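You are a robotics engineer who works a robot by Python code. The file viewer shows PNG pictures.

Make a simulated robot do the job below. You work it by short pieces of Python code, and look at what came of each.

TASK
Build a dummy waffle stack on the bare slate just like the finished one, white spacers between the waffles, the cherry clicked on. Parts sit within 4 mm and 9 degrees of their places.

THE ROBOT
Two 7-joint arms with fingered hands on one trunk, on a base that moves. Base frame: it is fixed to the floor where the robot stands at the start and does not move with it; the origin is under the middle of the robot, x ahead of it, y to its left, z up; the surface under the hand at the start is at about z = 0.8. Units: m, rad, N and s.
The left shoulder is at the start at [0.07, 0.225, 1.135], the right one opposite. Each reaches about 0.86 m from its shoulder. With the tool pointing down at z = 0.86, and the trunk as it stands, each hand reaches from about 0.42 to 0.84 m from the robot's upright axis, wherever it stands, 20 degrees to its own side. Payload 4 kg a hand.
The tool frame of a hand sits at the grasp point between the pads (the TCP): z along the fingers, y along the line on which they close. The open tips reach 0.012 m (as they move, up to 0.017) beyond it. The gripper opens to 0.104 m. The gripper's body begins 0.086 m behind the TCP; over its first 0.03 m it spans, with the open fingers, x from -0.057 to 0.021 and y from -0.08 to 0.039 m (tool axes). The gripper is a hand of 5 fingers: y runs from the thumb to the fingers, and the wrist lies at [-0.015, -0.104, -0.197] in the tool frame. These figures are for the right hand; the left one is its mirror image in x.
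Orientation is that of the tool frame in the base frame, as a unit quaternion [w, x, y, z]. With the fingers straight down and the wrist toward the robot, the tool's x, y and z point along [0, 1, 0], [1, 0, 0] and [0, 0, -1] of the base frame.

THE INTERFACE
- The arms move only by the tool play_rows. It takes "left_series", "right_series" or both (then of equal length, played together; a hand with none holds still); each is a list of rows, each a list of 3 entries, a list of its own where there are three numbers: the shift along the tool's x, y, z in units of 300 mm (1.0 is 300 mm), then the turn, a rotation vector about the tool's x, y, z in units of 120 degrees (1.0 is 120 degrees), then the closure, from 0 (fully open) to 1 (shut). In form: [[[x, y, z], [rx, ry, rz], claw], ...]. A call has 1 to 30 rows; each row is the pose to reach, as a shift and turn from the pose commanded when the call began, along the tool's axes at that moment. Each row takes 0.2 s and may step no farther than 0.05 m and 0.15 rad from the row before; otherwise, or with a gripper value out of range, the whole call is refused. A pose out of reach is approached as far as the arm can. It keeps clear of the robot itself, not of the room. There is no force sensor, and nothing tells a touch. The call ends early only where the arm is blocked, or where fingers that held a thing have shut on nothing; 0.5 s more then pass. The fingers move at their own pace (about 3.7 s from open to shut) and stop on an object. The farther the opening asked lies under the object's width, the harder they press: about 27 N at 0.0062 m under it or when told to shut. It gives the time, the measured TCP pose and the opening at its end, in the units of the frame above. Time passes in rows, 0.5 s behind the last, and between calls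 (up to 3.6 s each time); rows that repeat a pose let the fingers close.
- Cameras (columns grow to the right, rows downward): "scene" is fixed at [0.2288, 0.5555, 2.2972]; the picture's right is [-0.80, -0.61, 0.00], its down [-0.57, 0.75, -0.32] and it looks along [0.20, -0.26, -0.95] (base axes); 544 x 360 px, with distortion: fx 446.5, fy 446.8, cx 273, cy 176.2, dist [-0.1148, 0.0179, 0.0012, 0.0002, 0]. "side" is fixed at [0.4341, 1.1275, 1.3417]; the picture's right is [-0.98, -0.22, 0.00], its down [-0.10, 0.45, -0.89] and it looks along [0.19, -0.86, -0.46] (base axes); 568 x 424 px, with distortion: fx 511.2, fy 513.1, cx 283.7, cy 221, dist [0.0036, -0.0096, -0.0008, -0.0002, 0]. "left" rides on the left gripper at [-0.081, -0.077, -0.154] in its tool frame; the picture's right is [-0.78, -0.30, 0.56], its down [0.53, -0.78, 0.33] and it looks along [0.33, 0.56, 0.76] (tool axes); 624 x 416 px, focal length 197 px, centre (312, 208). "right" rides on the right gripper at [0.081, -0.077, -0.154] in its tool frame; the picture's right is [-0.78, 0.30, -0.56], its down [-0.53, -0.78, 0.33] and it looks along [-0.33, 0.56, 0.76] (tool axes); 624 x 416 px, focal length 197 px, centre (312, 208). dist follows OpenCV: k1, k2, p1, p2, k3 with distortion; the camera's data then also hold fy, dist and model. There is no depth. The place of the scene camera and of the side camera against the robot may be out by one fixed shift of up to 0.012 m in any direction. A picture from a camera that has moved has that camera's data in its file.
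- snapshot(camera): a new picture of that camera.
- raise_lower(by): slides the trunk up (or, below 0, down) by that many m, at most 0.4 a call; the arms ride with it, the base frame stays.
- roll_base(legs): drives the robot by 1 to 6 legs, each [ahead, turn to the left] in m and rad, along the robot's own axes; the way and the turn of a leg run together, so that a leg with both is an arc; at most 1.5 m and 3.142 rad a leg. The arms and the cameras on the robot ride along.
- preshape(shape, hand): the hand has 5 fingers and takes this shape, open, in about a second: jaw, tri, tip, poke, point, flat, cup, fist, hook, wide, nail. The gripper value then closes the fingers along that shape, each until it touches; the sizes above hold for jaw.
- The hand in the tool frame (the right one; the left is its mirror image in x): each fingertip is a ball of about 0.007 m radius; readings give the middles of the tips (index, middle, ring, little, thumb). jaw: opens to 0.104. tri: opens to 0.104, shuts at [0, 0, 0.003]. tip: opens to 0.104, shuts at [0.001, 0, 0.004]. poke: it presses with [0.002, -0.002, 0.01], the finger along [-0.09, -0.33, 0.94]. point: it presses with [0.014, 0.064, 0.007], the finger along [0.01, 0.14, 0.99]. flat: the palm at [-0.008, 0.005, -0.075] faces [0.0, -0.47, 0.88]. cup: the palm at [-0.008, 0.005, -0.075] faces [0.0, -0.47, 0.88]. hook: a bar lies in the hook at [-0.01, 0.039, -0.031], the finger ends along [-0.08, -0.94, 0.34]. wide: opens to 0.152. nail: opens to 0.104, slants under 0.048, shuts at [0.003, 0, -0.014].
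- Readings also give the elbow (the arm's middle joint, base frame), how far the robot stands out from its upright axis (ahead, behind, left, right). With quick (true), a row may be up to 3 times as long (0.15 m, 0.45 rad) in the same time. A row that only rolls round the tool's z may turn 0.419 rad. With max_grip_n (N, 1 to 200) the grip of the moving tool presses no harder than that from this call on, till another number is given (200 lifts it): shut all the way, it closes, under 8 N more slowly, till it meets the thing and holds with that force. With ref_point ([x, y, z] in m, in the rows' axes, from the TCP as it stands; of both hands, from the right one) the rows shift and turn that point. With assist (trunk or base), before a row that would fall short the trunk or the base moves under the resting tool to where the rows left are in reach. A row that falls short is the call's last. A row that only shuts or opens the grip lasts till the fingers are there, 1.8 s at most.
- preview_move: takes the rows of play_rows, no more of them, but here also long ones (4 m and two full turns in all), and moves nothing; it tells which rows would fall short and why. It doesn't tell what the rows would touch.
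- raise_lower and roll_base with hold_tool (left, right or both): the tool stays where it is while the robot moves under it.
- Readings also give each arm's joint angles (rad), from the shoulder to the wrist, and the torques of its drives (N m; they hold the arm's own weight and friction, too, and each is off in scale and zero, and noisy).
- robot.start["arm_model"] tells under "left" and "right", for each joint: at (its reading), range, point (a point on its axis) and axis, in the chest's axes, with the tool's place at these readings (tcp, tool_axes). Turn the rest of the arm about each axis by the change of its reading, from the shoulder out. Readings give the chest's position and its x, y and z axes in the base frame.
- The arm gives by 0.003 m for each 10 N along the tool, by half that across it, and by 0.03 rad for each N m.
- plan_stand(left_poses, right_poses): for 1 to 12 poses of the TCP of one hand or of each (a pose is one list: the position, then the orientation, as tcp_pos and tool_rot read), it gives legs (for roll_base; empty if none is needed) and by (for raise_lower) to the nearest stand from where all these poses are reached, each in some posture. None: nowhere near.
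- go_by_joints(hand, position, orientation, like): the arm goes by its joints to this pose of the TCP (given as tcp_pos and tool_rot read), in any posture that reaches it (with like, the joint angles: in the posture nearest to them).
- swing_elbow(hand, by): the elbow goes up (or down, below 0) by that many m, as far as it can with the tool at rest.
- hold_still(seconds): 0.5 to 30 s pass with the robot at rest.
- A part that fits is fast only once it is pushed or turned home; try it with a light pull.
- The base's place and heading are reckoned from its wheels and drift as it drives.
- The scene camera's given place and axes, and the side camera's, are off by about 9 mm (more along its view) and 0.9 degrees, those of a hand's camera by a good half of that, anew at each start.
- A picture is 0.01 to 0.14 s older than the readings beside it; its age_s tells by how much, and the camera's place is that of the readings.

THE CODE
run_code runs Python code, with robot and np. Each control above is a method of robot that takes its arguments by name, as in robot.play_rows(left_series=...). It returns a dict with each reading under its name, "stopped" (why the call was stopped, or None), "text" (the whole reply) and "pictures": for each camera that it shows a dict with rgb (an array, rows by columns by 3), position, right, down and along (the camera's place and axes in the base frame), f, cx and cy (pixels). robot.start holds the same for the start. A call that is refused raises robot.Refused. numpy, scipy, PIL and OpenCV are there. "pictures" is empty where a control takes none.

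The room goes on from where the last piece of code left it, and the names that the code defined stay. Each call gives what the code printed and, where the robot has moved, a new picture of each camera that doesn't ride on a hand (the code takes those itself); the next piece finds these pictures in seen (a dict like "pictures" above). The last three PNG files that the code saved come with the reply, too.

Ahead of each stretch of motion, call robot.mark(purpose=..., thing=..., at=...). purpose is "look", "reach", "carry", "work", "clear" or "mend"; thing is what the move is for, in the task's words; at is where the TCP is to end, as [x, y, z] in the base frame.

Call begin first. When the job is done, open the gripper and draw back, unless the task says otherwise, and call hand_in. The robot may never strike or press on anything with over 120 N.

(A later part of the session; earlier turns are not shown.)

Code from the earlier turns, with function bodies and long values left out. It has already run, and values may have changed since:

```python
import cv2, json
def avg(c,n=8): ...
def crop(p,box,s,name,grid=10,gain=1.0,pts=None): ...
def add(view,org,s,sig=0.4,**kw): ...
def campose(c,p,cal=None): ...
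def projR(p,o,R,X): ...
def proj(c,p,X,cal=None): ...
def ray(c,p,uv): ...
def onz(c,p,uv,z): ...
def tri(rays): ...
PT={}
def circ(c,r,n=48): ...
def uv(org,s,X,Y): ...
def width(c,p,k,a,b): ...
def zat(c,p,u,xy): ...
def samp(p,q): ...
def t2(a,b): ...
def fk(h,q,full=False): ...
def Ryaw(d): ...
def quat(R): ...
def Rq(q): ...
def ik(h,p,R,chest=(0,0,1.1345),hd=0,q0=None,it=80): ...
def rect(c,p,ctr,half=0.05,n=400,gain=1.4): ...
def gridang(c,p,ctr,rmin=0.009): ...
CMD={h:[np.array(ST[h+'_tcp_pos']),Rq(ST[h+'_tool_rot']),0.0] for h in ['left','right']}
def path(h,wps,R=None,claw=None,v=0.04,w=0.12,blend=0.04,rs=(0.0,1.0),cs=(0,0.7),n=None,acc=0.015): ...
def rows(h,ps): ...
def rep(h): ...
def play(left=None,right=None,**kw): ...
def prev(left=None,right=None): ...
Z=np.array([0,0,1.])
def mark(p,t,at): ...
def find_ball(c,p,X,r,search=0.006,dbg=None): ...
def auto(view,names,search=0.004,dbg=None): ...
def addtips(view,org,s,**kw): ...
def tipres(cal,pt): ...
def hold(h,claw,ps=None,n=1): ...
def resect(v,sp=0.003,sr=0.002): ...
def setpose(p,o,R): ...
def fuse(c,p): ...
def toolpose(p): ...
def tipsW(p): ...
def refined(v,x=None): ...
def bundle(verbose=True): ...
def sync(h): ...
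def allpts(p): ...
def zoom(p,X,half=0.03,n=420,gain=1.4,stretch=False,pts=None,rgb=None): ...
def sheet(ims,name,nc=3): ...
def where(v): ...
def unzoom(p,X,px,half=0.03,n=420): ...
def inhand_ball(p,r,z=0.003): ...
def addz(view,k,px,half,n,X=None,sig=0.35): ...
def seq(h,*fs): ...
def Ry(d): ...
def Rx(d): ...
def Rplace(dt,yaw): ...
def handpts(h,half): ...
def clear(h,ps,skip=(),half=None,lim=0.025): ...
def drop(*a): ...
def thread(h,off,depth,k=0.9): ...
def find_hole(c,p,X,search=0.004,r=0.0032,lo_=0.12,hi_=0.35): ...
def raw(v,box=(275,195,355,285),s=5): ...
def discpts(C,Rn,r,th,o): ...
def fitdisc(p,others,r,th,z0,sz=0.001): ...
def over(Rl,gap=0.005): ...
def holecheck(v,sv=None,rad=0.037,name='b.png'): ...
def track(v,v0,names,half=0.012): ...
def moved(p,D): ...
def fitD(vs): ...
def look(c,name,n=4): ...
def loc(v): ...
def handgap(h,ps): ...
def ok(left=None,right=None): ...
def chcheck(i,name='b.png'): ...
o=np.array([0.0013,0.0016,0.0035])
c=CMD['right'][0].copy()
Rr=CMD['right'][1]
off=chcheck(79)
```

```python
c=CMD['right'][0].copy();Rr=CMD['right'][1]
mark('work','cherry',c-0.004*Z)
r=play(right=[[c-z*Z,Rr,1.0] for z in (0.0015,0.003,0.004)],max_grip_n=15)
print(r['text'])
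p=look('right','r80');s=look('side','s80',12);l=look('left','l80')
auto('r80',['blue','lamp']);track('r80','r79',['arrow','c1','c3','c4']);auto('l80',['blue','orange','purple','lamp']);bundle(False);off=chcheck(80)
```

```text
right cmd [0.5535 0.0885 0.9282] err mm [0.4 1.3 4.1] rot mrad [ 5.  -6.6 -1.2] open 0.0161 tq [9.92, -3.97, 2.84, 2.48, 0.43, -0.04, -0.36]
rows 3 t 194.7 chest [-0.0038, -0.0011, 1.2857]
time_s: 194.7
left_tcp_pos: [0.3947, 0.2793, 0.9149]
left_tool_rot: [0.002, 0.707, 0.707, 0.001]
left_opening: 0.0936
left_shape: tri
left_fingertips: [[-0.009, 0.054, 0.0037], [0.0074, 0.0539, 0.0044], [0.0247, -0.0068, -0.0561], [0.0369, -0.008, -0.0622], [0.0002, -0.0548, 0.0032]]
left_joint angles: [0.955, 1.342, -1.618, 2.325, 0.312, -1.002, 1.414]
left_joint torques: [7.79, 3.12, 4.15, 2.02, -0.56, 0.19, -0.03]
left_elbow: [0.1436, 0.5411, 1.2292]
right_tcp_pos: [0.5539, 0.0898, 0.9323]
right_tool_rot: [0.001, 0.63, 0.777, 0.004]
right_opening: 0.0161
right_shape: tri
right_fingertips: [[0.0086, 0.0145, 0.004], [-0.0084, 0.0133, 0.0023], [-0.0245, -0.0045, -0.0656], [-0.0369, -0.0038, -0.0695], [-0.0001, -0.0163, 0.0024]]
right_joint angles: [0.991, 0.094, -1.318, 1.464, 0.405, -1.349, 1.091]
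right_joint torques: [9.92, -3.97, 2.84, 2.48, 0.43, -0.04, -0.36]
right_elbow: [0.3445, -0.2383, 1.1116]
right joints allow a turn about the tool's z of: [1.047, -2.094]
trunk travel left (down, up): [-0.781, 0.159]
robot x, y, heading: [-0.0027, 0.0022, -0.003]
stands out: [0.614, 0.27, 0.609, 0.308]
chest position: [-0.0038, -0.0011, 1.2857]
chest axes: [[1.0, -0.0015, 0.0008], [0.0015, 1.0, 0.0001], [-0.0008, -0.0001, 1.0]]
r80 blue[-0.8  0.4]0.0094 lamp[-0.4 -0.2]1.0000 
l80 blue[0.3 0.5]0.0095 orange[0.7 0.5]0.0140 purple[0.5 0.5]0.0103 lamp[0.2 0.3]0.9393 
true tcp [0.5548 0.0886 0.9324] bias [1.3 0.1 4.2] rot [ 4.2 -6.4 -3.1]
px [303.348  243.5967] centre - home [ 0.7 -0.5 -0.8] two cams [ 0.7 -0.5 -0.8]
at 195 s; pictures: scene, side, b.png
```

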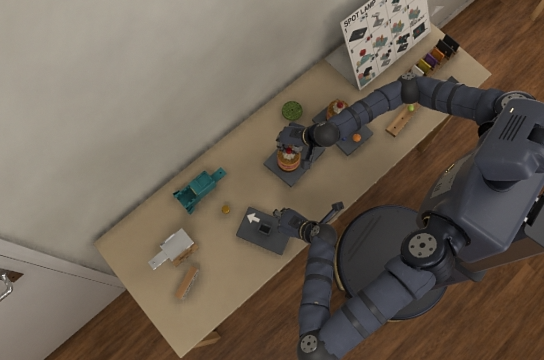

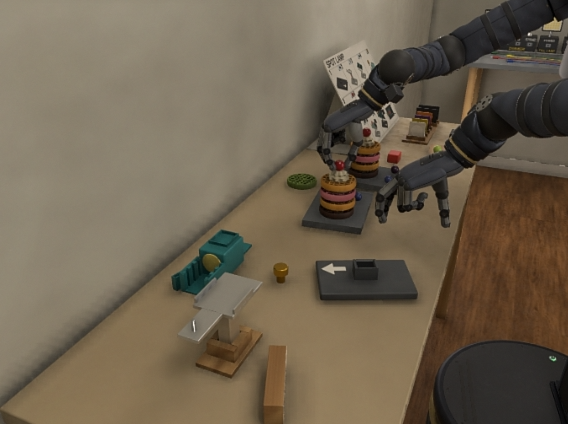

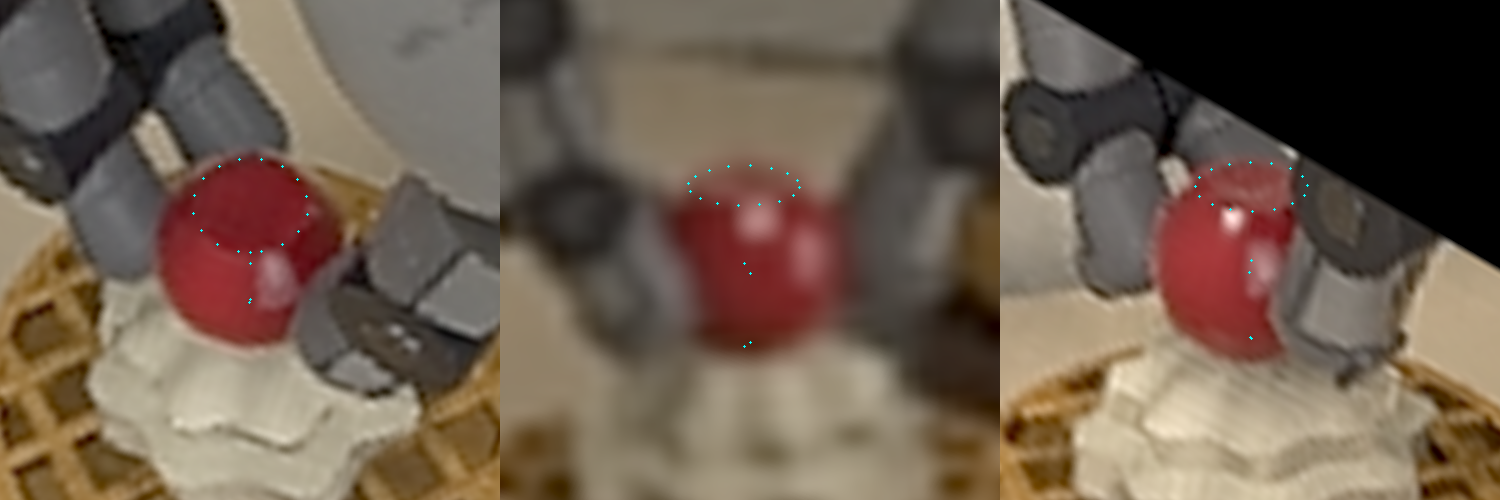

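```python
home=np.array([*PT['pt'][:2],PT['mch'][2]])
s=look('side','s80b',24)
sheet([zoom(s,home-0.015*Z,0.05,600),zoom(s,PT['mch']-0.015*Z,0.05,600)],'a.png',2)
ims=[]
for i in (77,78,79,80):
    l=refined(f'l{i}')
    ims.append(zoom(l,home-0.003*Z,0.02,450,pts=np.array([home,home-0.0108*Z,home+0.01*Z])))
sheet(ims,'b.png',4)
d=home-l['position'];print(np.degrees(np.arcsin(d[2]/np.linalg.norm(d))),np.linalg.norm(d))
```

```text
-28.2665994910997 0.2960538688080833
at 195 s; pictures: a.png, b.png
```

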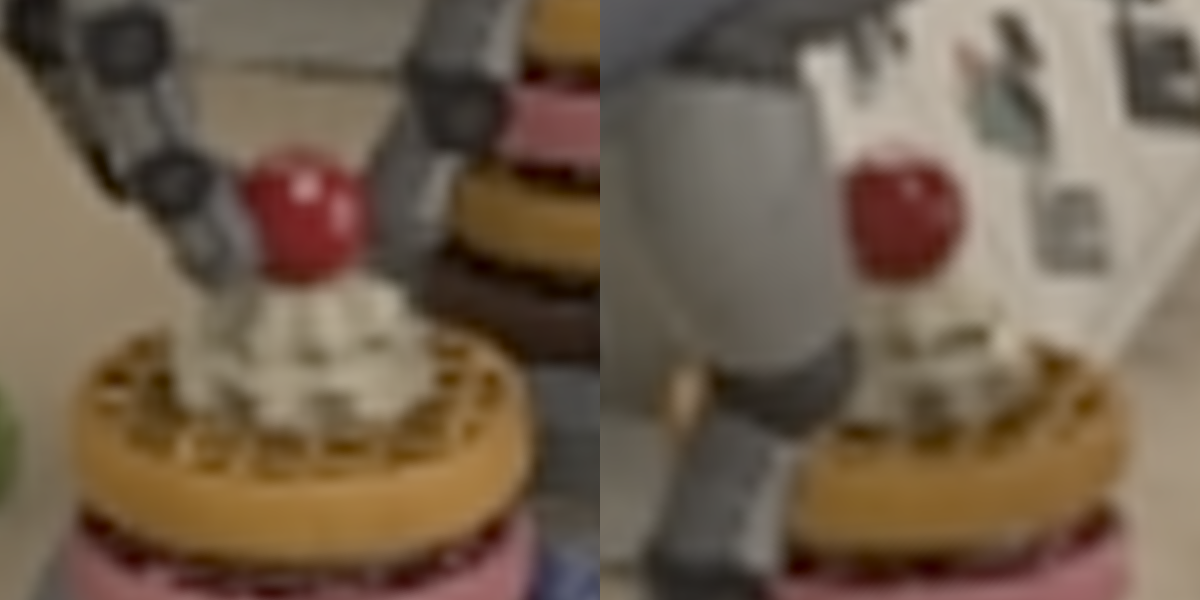

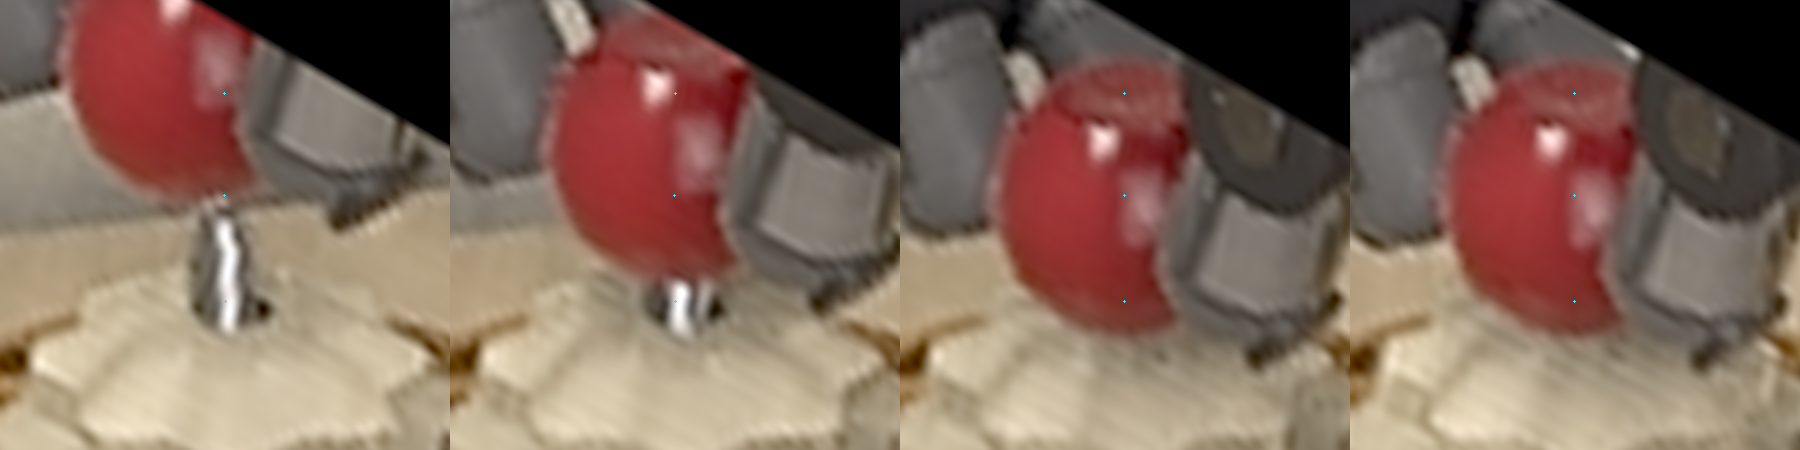

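```python
c=CMD['right'][0].copy();Rr=CMD['right'][1]
mark('work','cherry',c+0.008*Z)
r=play(right=[[c+z*Z,Rr,1.0] for z in (0.001,0.0025,0.004,0.0055,0.007,0.008)],max_grip_n=2.5)
print(r['right_fingertips'])
p=look('right','r81');s=look('side','s81',12);l=look('left','l81')
auto('r81',['blue','lamp']);track('r81','r80',['arrow','c1','c3','c4']);auto('l81',['blue','orange','purple','lamp']);bundle(False);off=chcheck(81)
sheet([zoom(refined(f'l{i}'),home-0.003*Z,0.02,450,pts=np.array([home,home-0.0108*Z,home+0.01*Z])) for i in (79,80,81)],'a.png',3)
```

```text
right cmd [0.5535 0.0885 0.9362] err mm [ 0.8  0.5 -1.1] rot mrad [-1.8  4.1 -1.2] open 0.0164 tq [15.57, -4.61, 5.83, 4.87, -0.58, 0.22, -0.26]
rows 6 t 196.4 chest [-0.0034, 0.0007, 1.2854]
[[0.0087, 0.0147, 0.0044], [-0.0089, 0.0136, 0.0052], [-0.0254, -0.0059, -0.0607], [-0.0374, -0.0077, -0.0663], [0.0018, -0.0186, 0.003]]
r81 blue[-0.5  0.9]0.0095 lamp[-0.9 -0.1]0.9738 
l81 blue[0.3 0.2]0.0096 orange[0.5 0.1]0.0142 purple[0.2 0. ]0.0104 lamp[-0.2  0.3]0.6463 
true tcp [0.5546 0.0885 0.9347] bias [ 1.1  0.  -1.5] rot [-2.   3.6 -3.2]
px [302.091  243.2502] centre - home [-0.1  0.6  1.5] two cams [ 0.7 -0.  -0.4]
at 196 s; pictures: scene, side, b.png, a.png
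```

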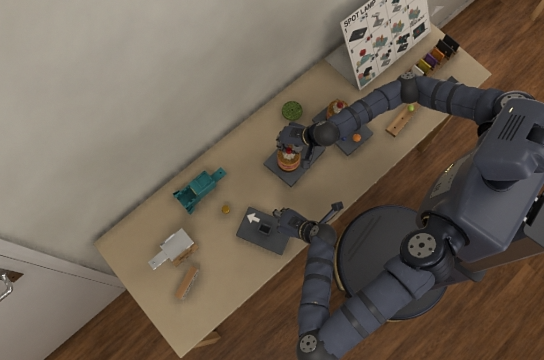

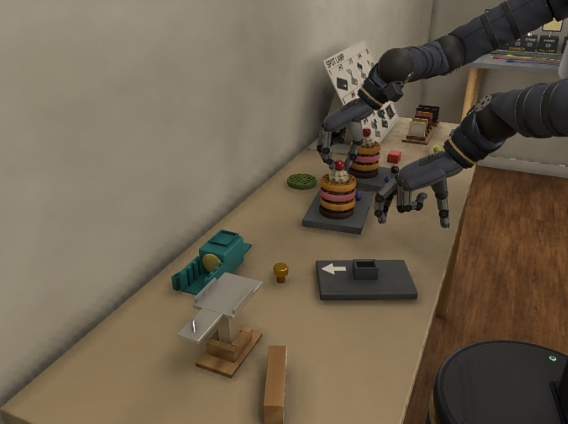

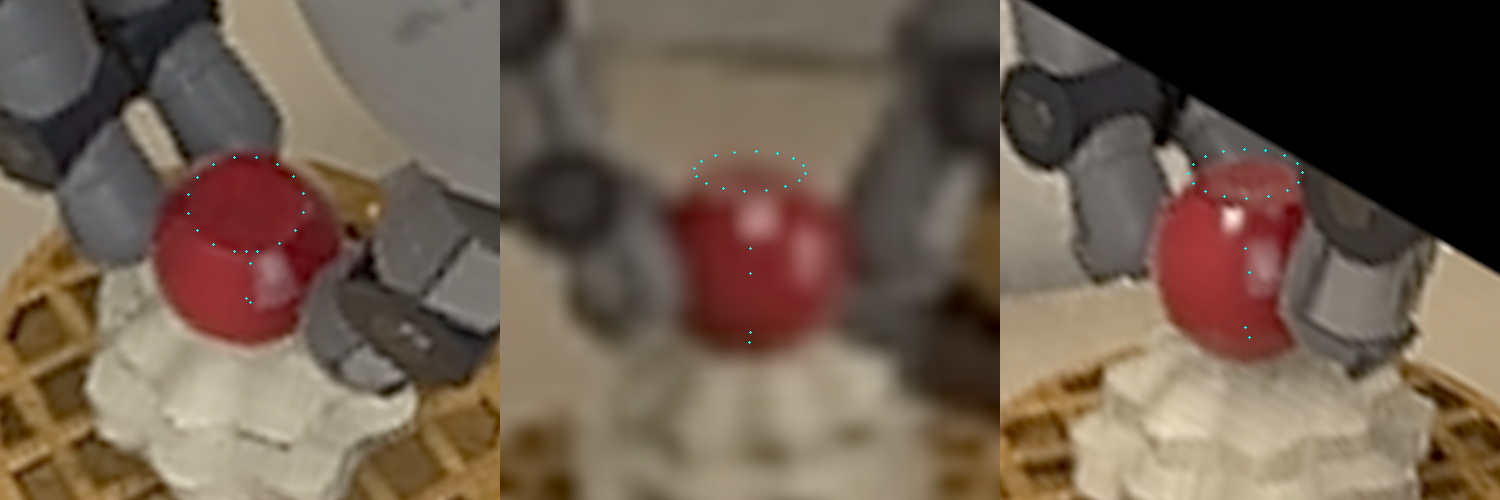

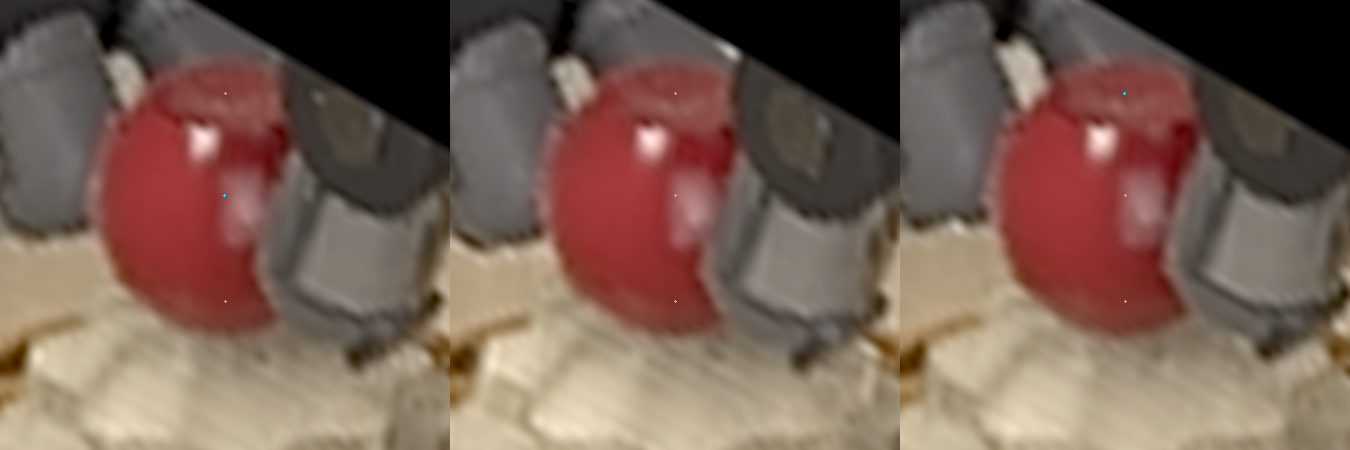

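```python
c=CMD['right'][0].copy();Rr=CMD['right'][1]
mark('work','cherry',c+0.004*Z)
r=play(right=[[c+z*Z,Rr,1.0] for z in (0.0013,0.0027,0.004)],max_grip_n=2.0)
print(r['right_fingertips'])
p=look('right','r82');s=look('side','s82',12);l=look('left','l82')
auto('r82',['blue','lamp']);track('r82','r81',['arrow','c1','c3','c4']);auto('l82',['blue','orange','purple','lamp']);bundle(False);off=chcheck(82)
sheet([zoom(refined(f'l{i}'),home-0.003*Z,0.02,450,pts=np.array([home,home-0.0108*Z,home+0.01*Z])) for i in (80,81,82)],'a.png',3)
```

```text
right cmd [0.5535 0.0885 0.9402] err mm [ 2.2  1.3 -3.1] rot mrad [-1.8  4.1 -1.2] open 0.0153 tq [16.23, -4.66, 6.11, 5.28, -0.57, 0.25, -0.26]
rows 3 t 197.3 chest [-0.0033, 0.0007, 1.2855]
[[0.0087, 0.0147, 0.0044], [-0.0089, 0.0136, 0.0052], [-0.0252, -0.0062, -0.0584], [-0.0358, -0.0071, -0.065], [0.0008, -0.0175, 0.0025]]
r82 blue[0.2 0.2]0.0095 lamp[ 0.  -0.1]1.0000 
l82 blue[0.3 0.1]0.0096 orange[ 0.6 -0. ]0.0142 purple[ 0.2 -0.1]0.0104 lamp[-0.2  0.2]0.4384 
true tcp [0.5544 0.0883 0.9373] bias [ 0.9 -0.2 -2.9] rot [-2.   4.6 -3.5]
px [300.722  243.6171] centre - home [-1.5  1.3  4.1] two cams [ 0.5 -0.1 -0.2]
at 197 s; pictures: scene, side, b.png, a.png
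```

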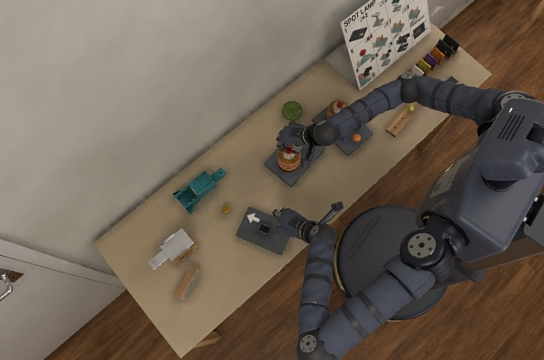

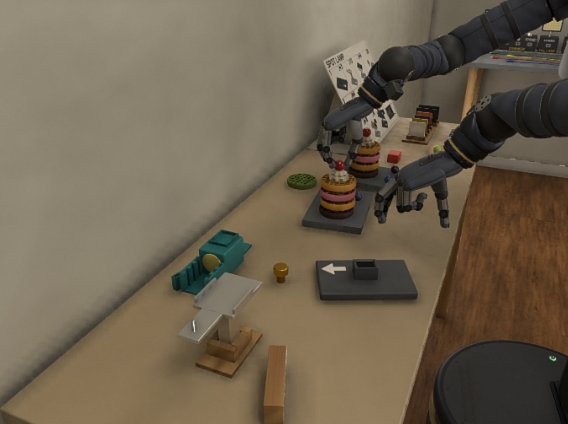

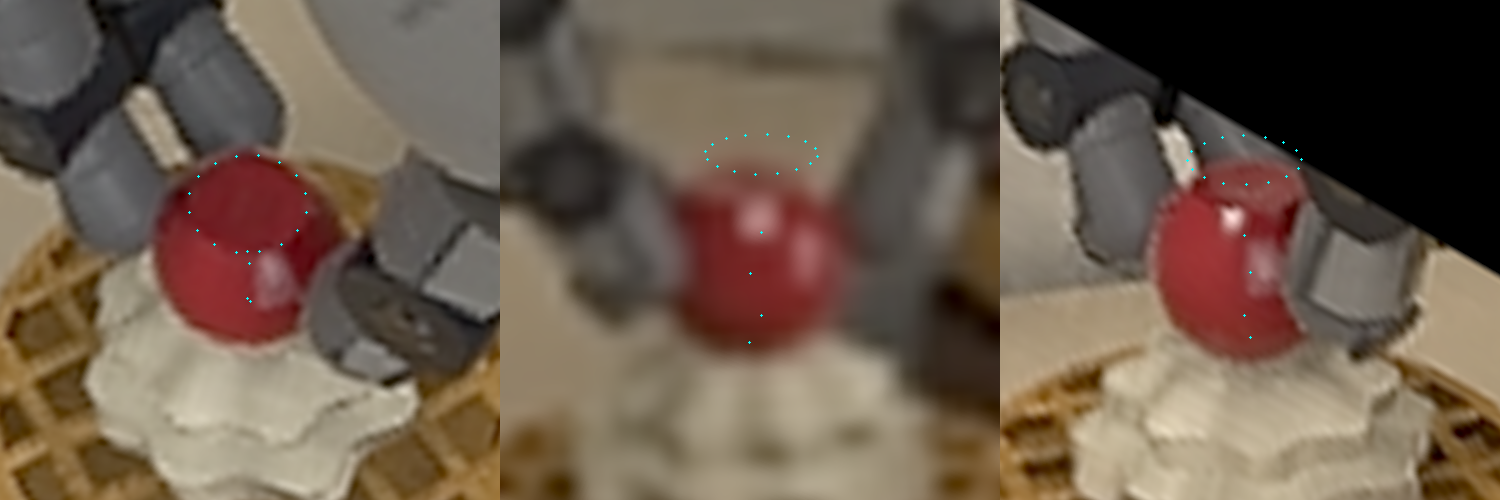

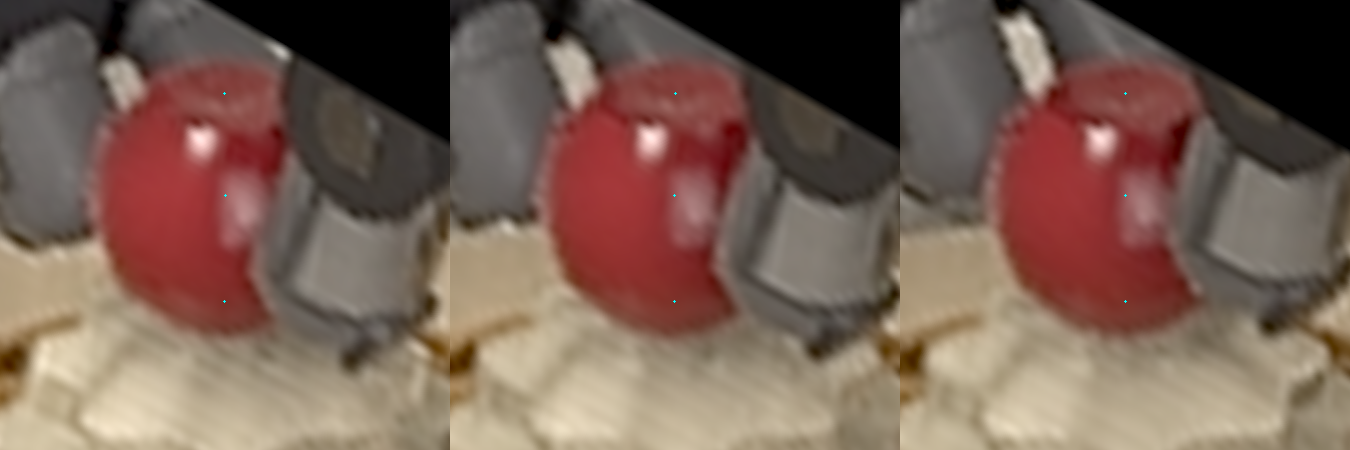

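```python
c=CMD['right'][0].copy()
end=np.array([0.46,-0.05,1.01])
ps=seq('right',lambda:hold('right',0.68),lambda:path('right',[c+0.05*Z,end],claw=0.0,cs=(0.1,1.0)))
print(len(ps));ok(right=ps);print(handgap('right',ps));print(PT['mch'])
```

```text
8
gap between hands 0.10251510577638065
None
[ 0.5169 -0.1517  0.9294]
at 197 s; pictures: scene, side
```

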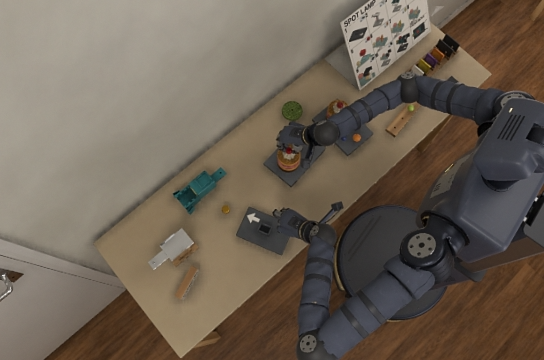

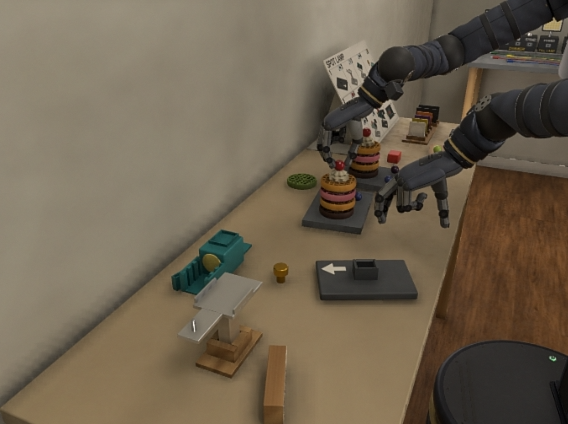

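```python
end=np.array([0.44,-0.06,1.03])
ps=seq('right',lambda:hold('right',0.66),lambda:path('right',[c+0.06*Z,end],claw=0.0,cs=(0.1,1.0),blend=0.03))
ok(right=ps)
mark('clear','cherry',end)
r=play(right=ps,max_grip_n=200)
p=look('right','r83',6);s=look('side','s83',24);l=look('left','l83',6);sc=look('scene','c83',24)
print(r['right_opening'],r['left_opening'])
A=np.array([*PT['pt'][:2],0.87]);B=np.array([*PT['mch'][:2],0.87])
sheet([zoom(q,X,0.11,520) for X in (A,B) for q in (s,p,sc)],'a.png',3)
sheet([zoom(l,A,0.11,800)],'b.png',1)
```

```text
right cmd [ 0.44 -0.06  1.03] err mm [-1.1 -2.4 -0.1] rot mrad [ 1.3  1.6 -1.2] open 0.0963 tq [11.77, -0.38, 5.5, 3.01, -0.75, 0.57, -0.25]
rows 9 t 200.3 chest [-0.0036, 0.0003, 1.287]
0.0963 0.0936
at 211 s; pictures: scene, side, a.png, b.png
```

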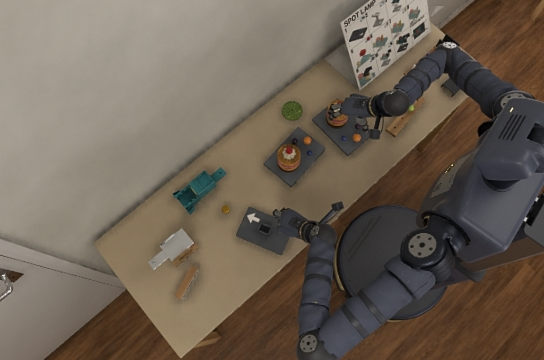

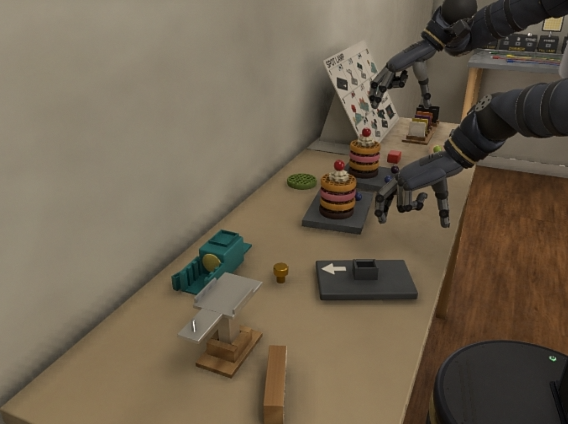

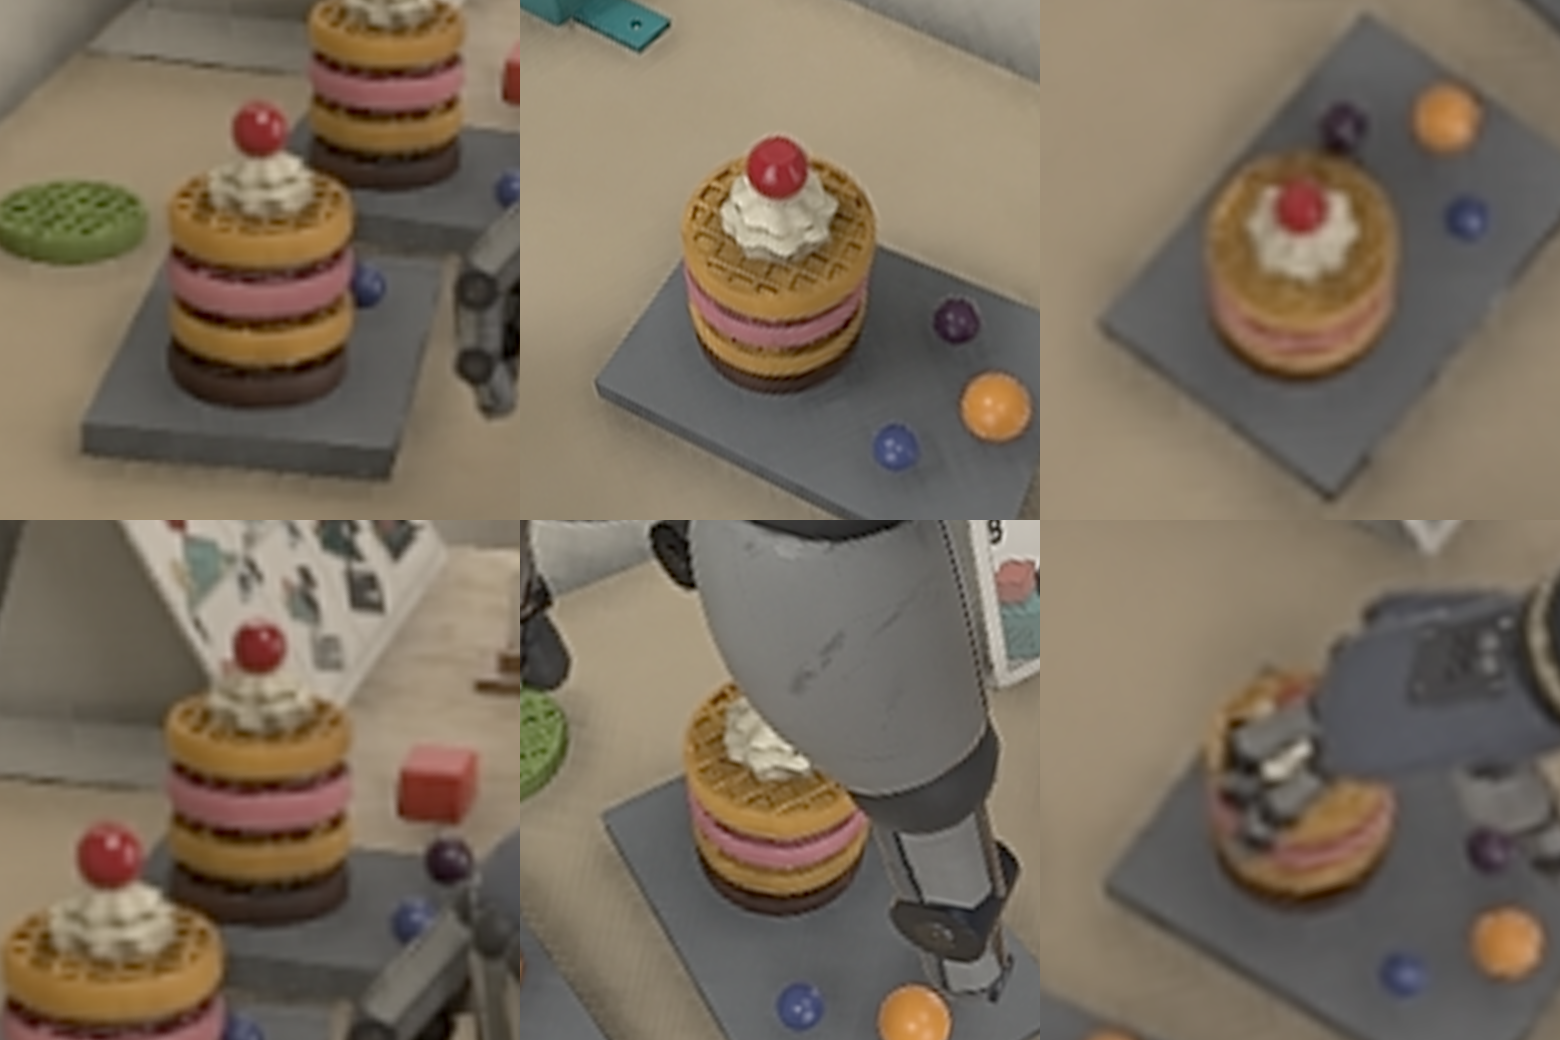

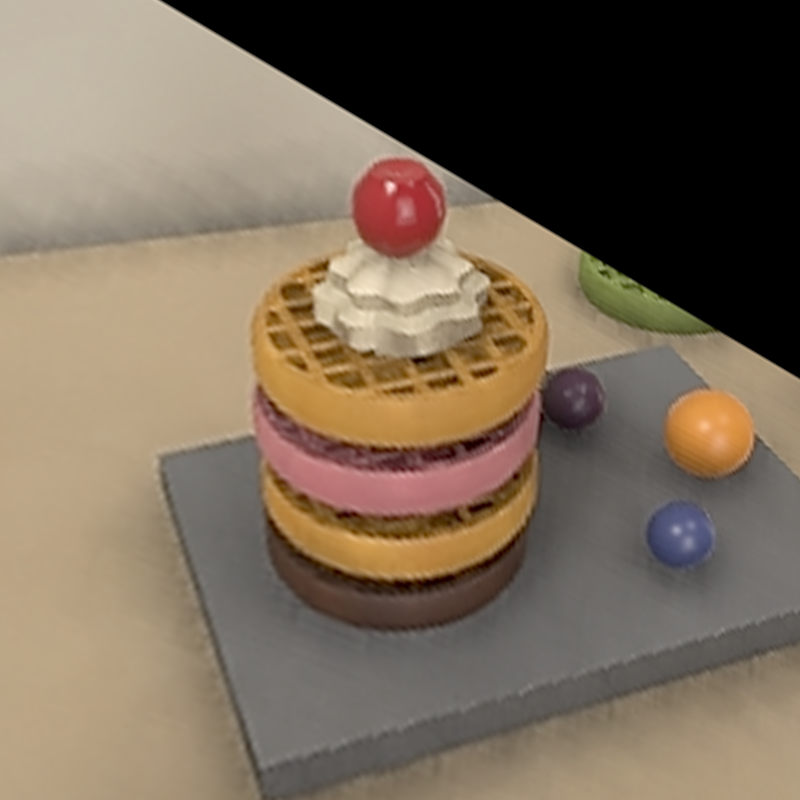

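```python
from PIL import Image
P0=robot.start['pictures']
def cr(im,b,k): return cv2.resize(np.asarray(im)[b[1]:b[3],b[0]:b[2]].astype(np.uint8),None,fx=k,fy=k,interpolation=cv2.INTER_CUBIC)
Image.fromarray(np.hstack([cr(P0['scene']['rgb'],(120,0,500,320),2.4),cr(sc['rgb'],(120,0,500,320),2.4)])).save('a.png')
Image.fromarray(np.hstack([cr(P0['side']['rgb'],(160,30,490,424),2.6),cr(s['rgb'],(160,30,490,424),2.6)])).save('b.png')
auto('r83',['blue','orange','purple']);auto('l83',['blue','orange','purple','lamp']);bundle(False)
pr=refined('r83');pl=refined('l83')
X=tri([ray(c_,q,find_ball(c_,q,home,0.0113,0.003)[0]) for c_,q in (('right',pr),('left',pl),('side',s))])
print('cherry - home mm',np.round((X-home)*1000,1))
```

```text
r83 blue[-0.7  0.1]0.0095 orange[-0.3  0.1]0.0142 purple[-0.5  0.1]0.0104 
l83 blue[-0.2  0.2]0.0095 orange[0.1 0.2]0.0140 purple[-0.2 -0.1]0.0105 lamp[-0.3  0.4]0.8233 
cherry - home mm [ 0.2  0.3 -0.5]
at 211 s; pictures: a.png, b.png
```

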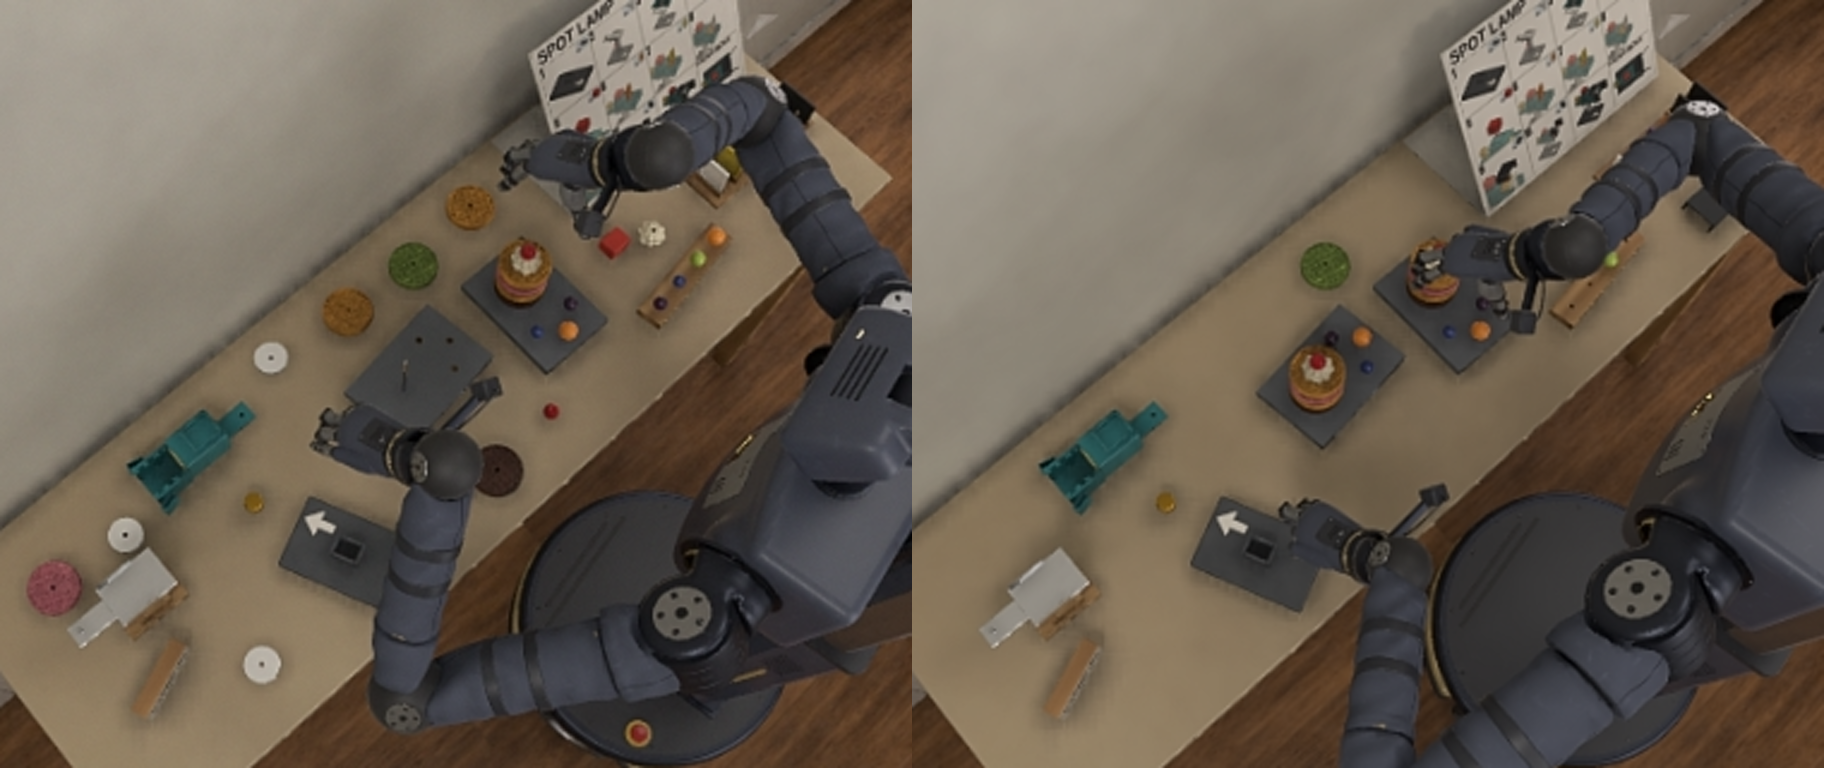

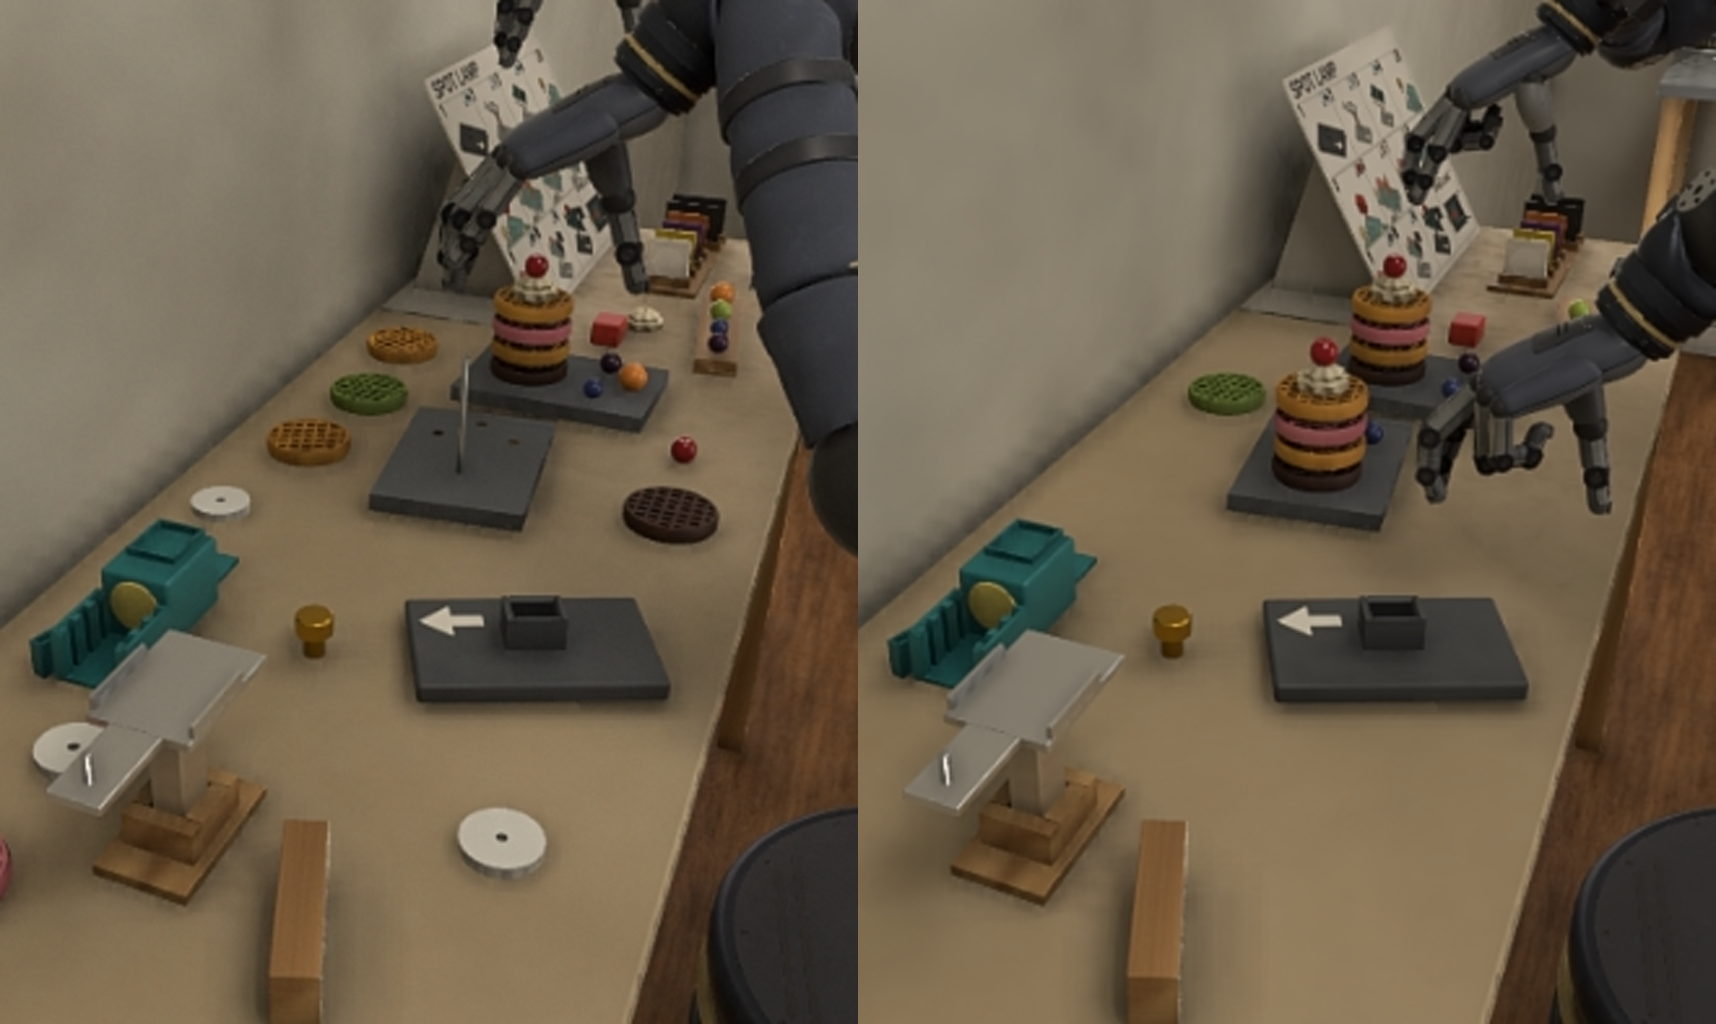

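Request:
hand_in()

```text
Handed in.
```

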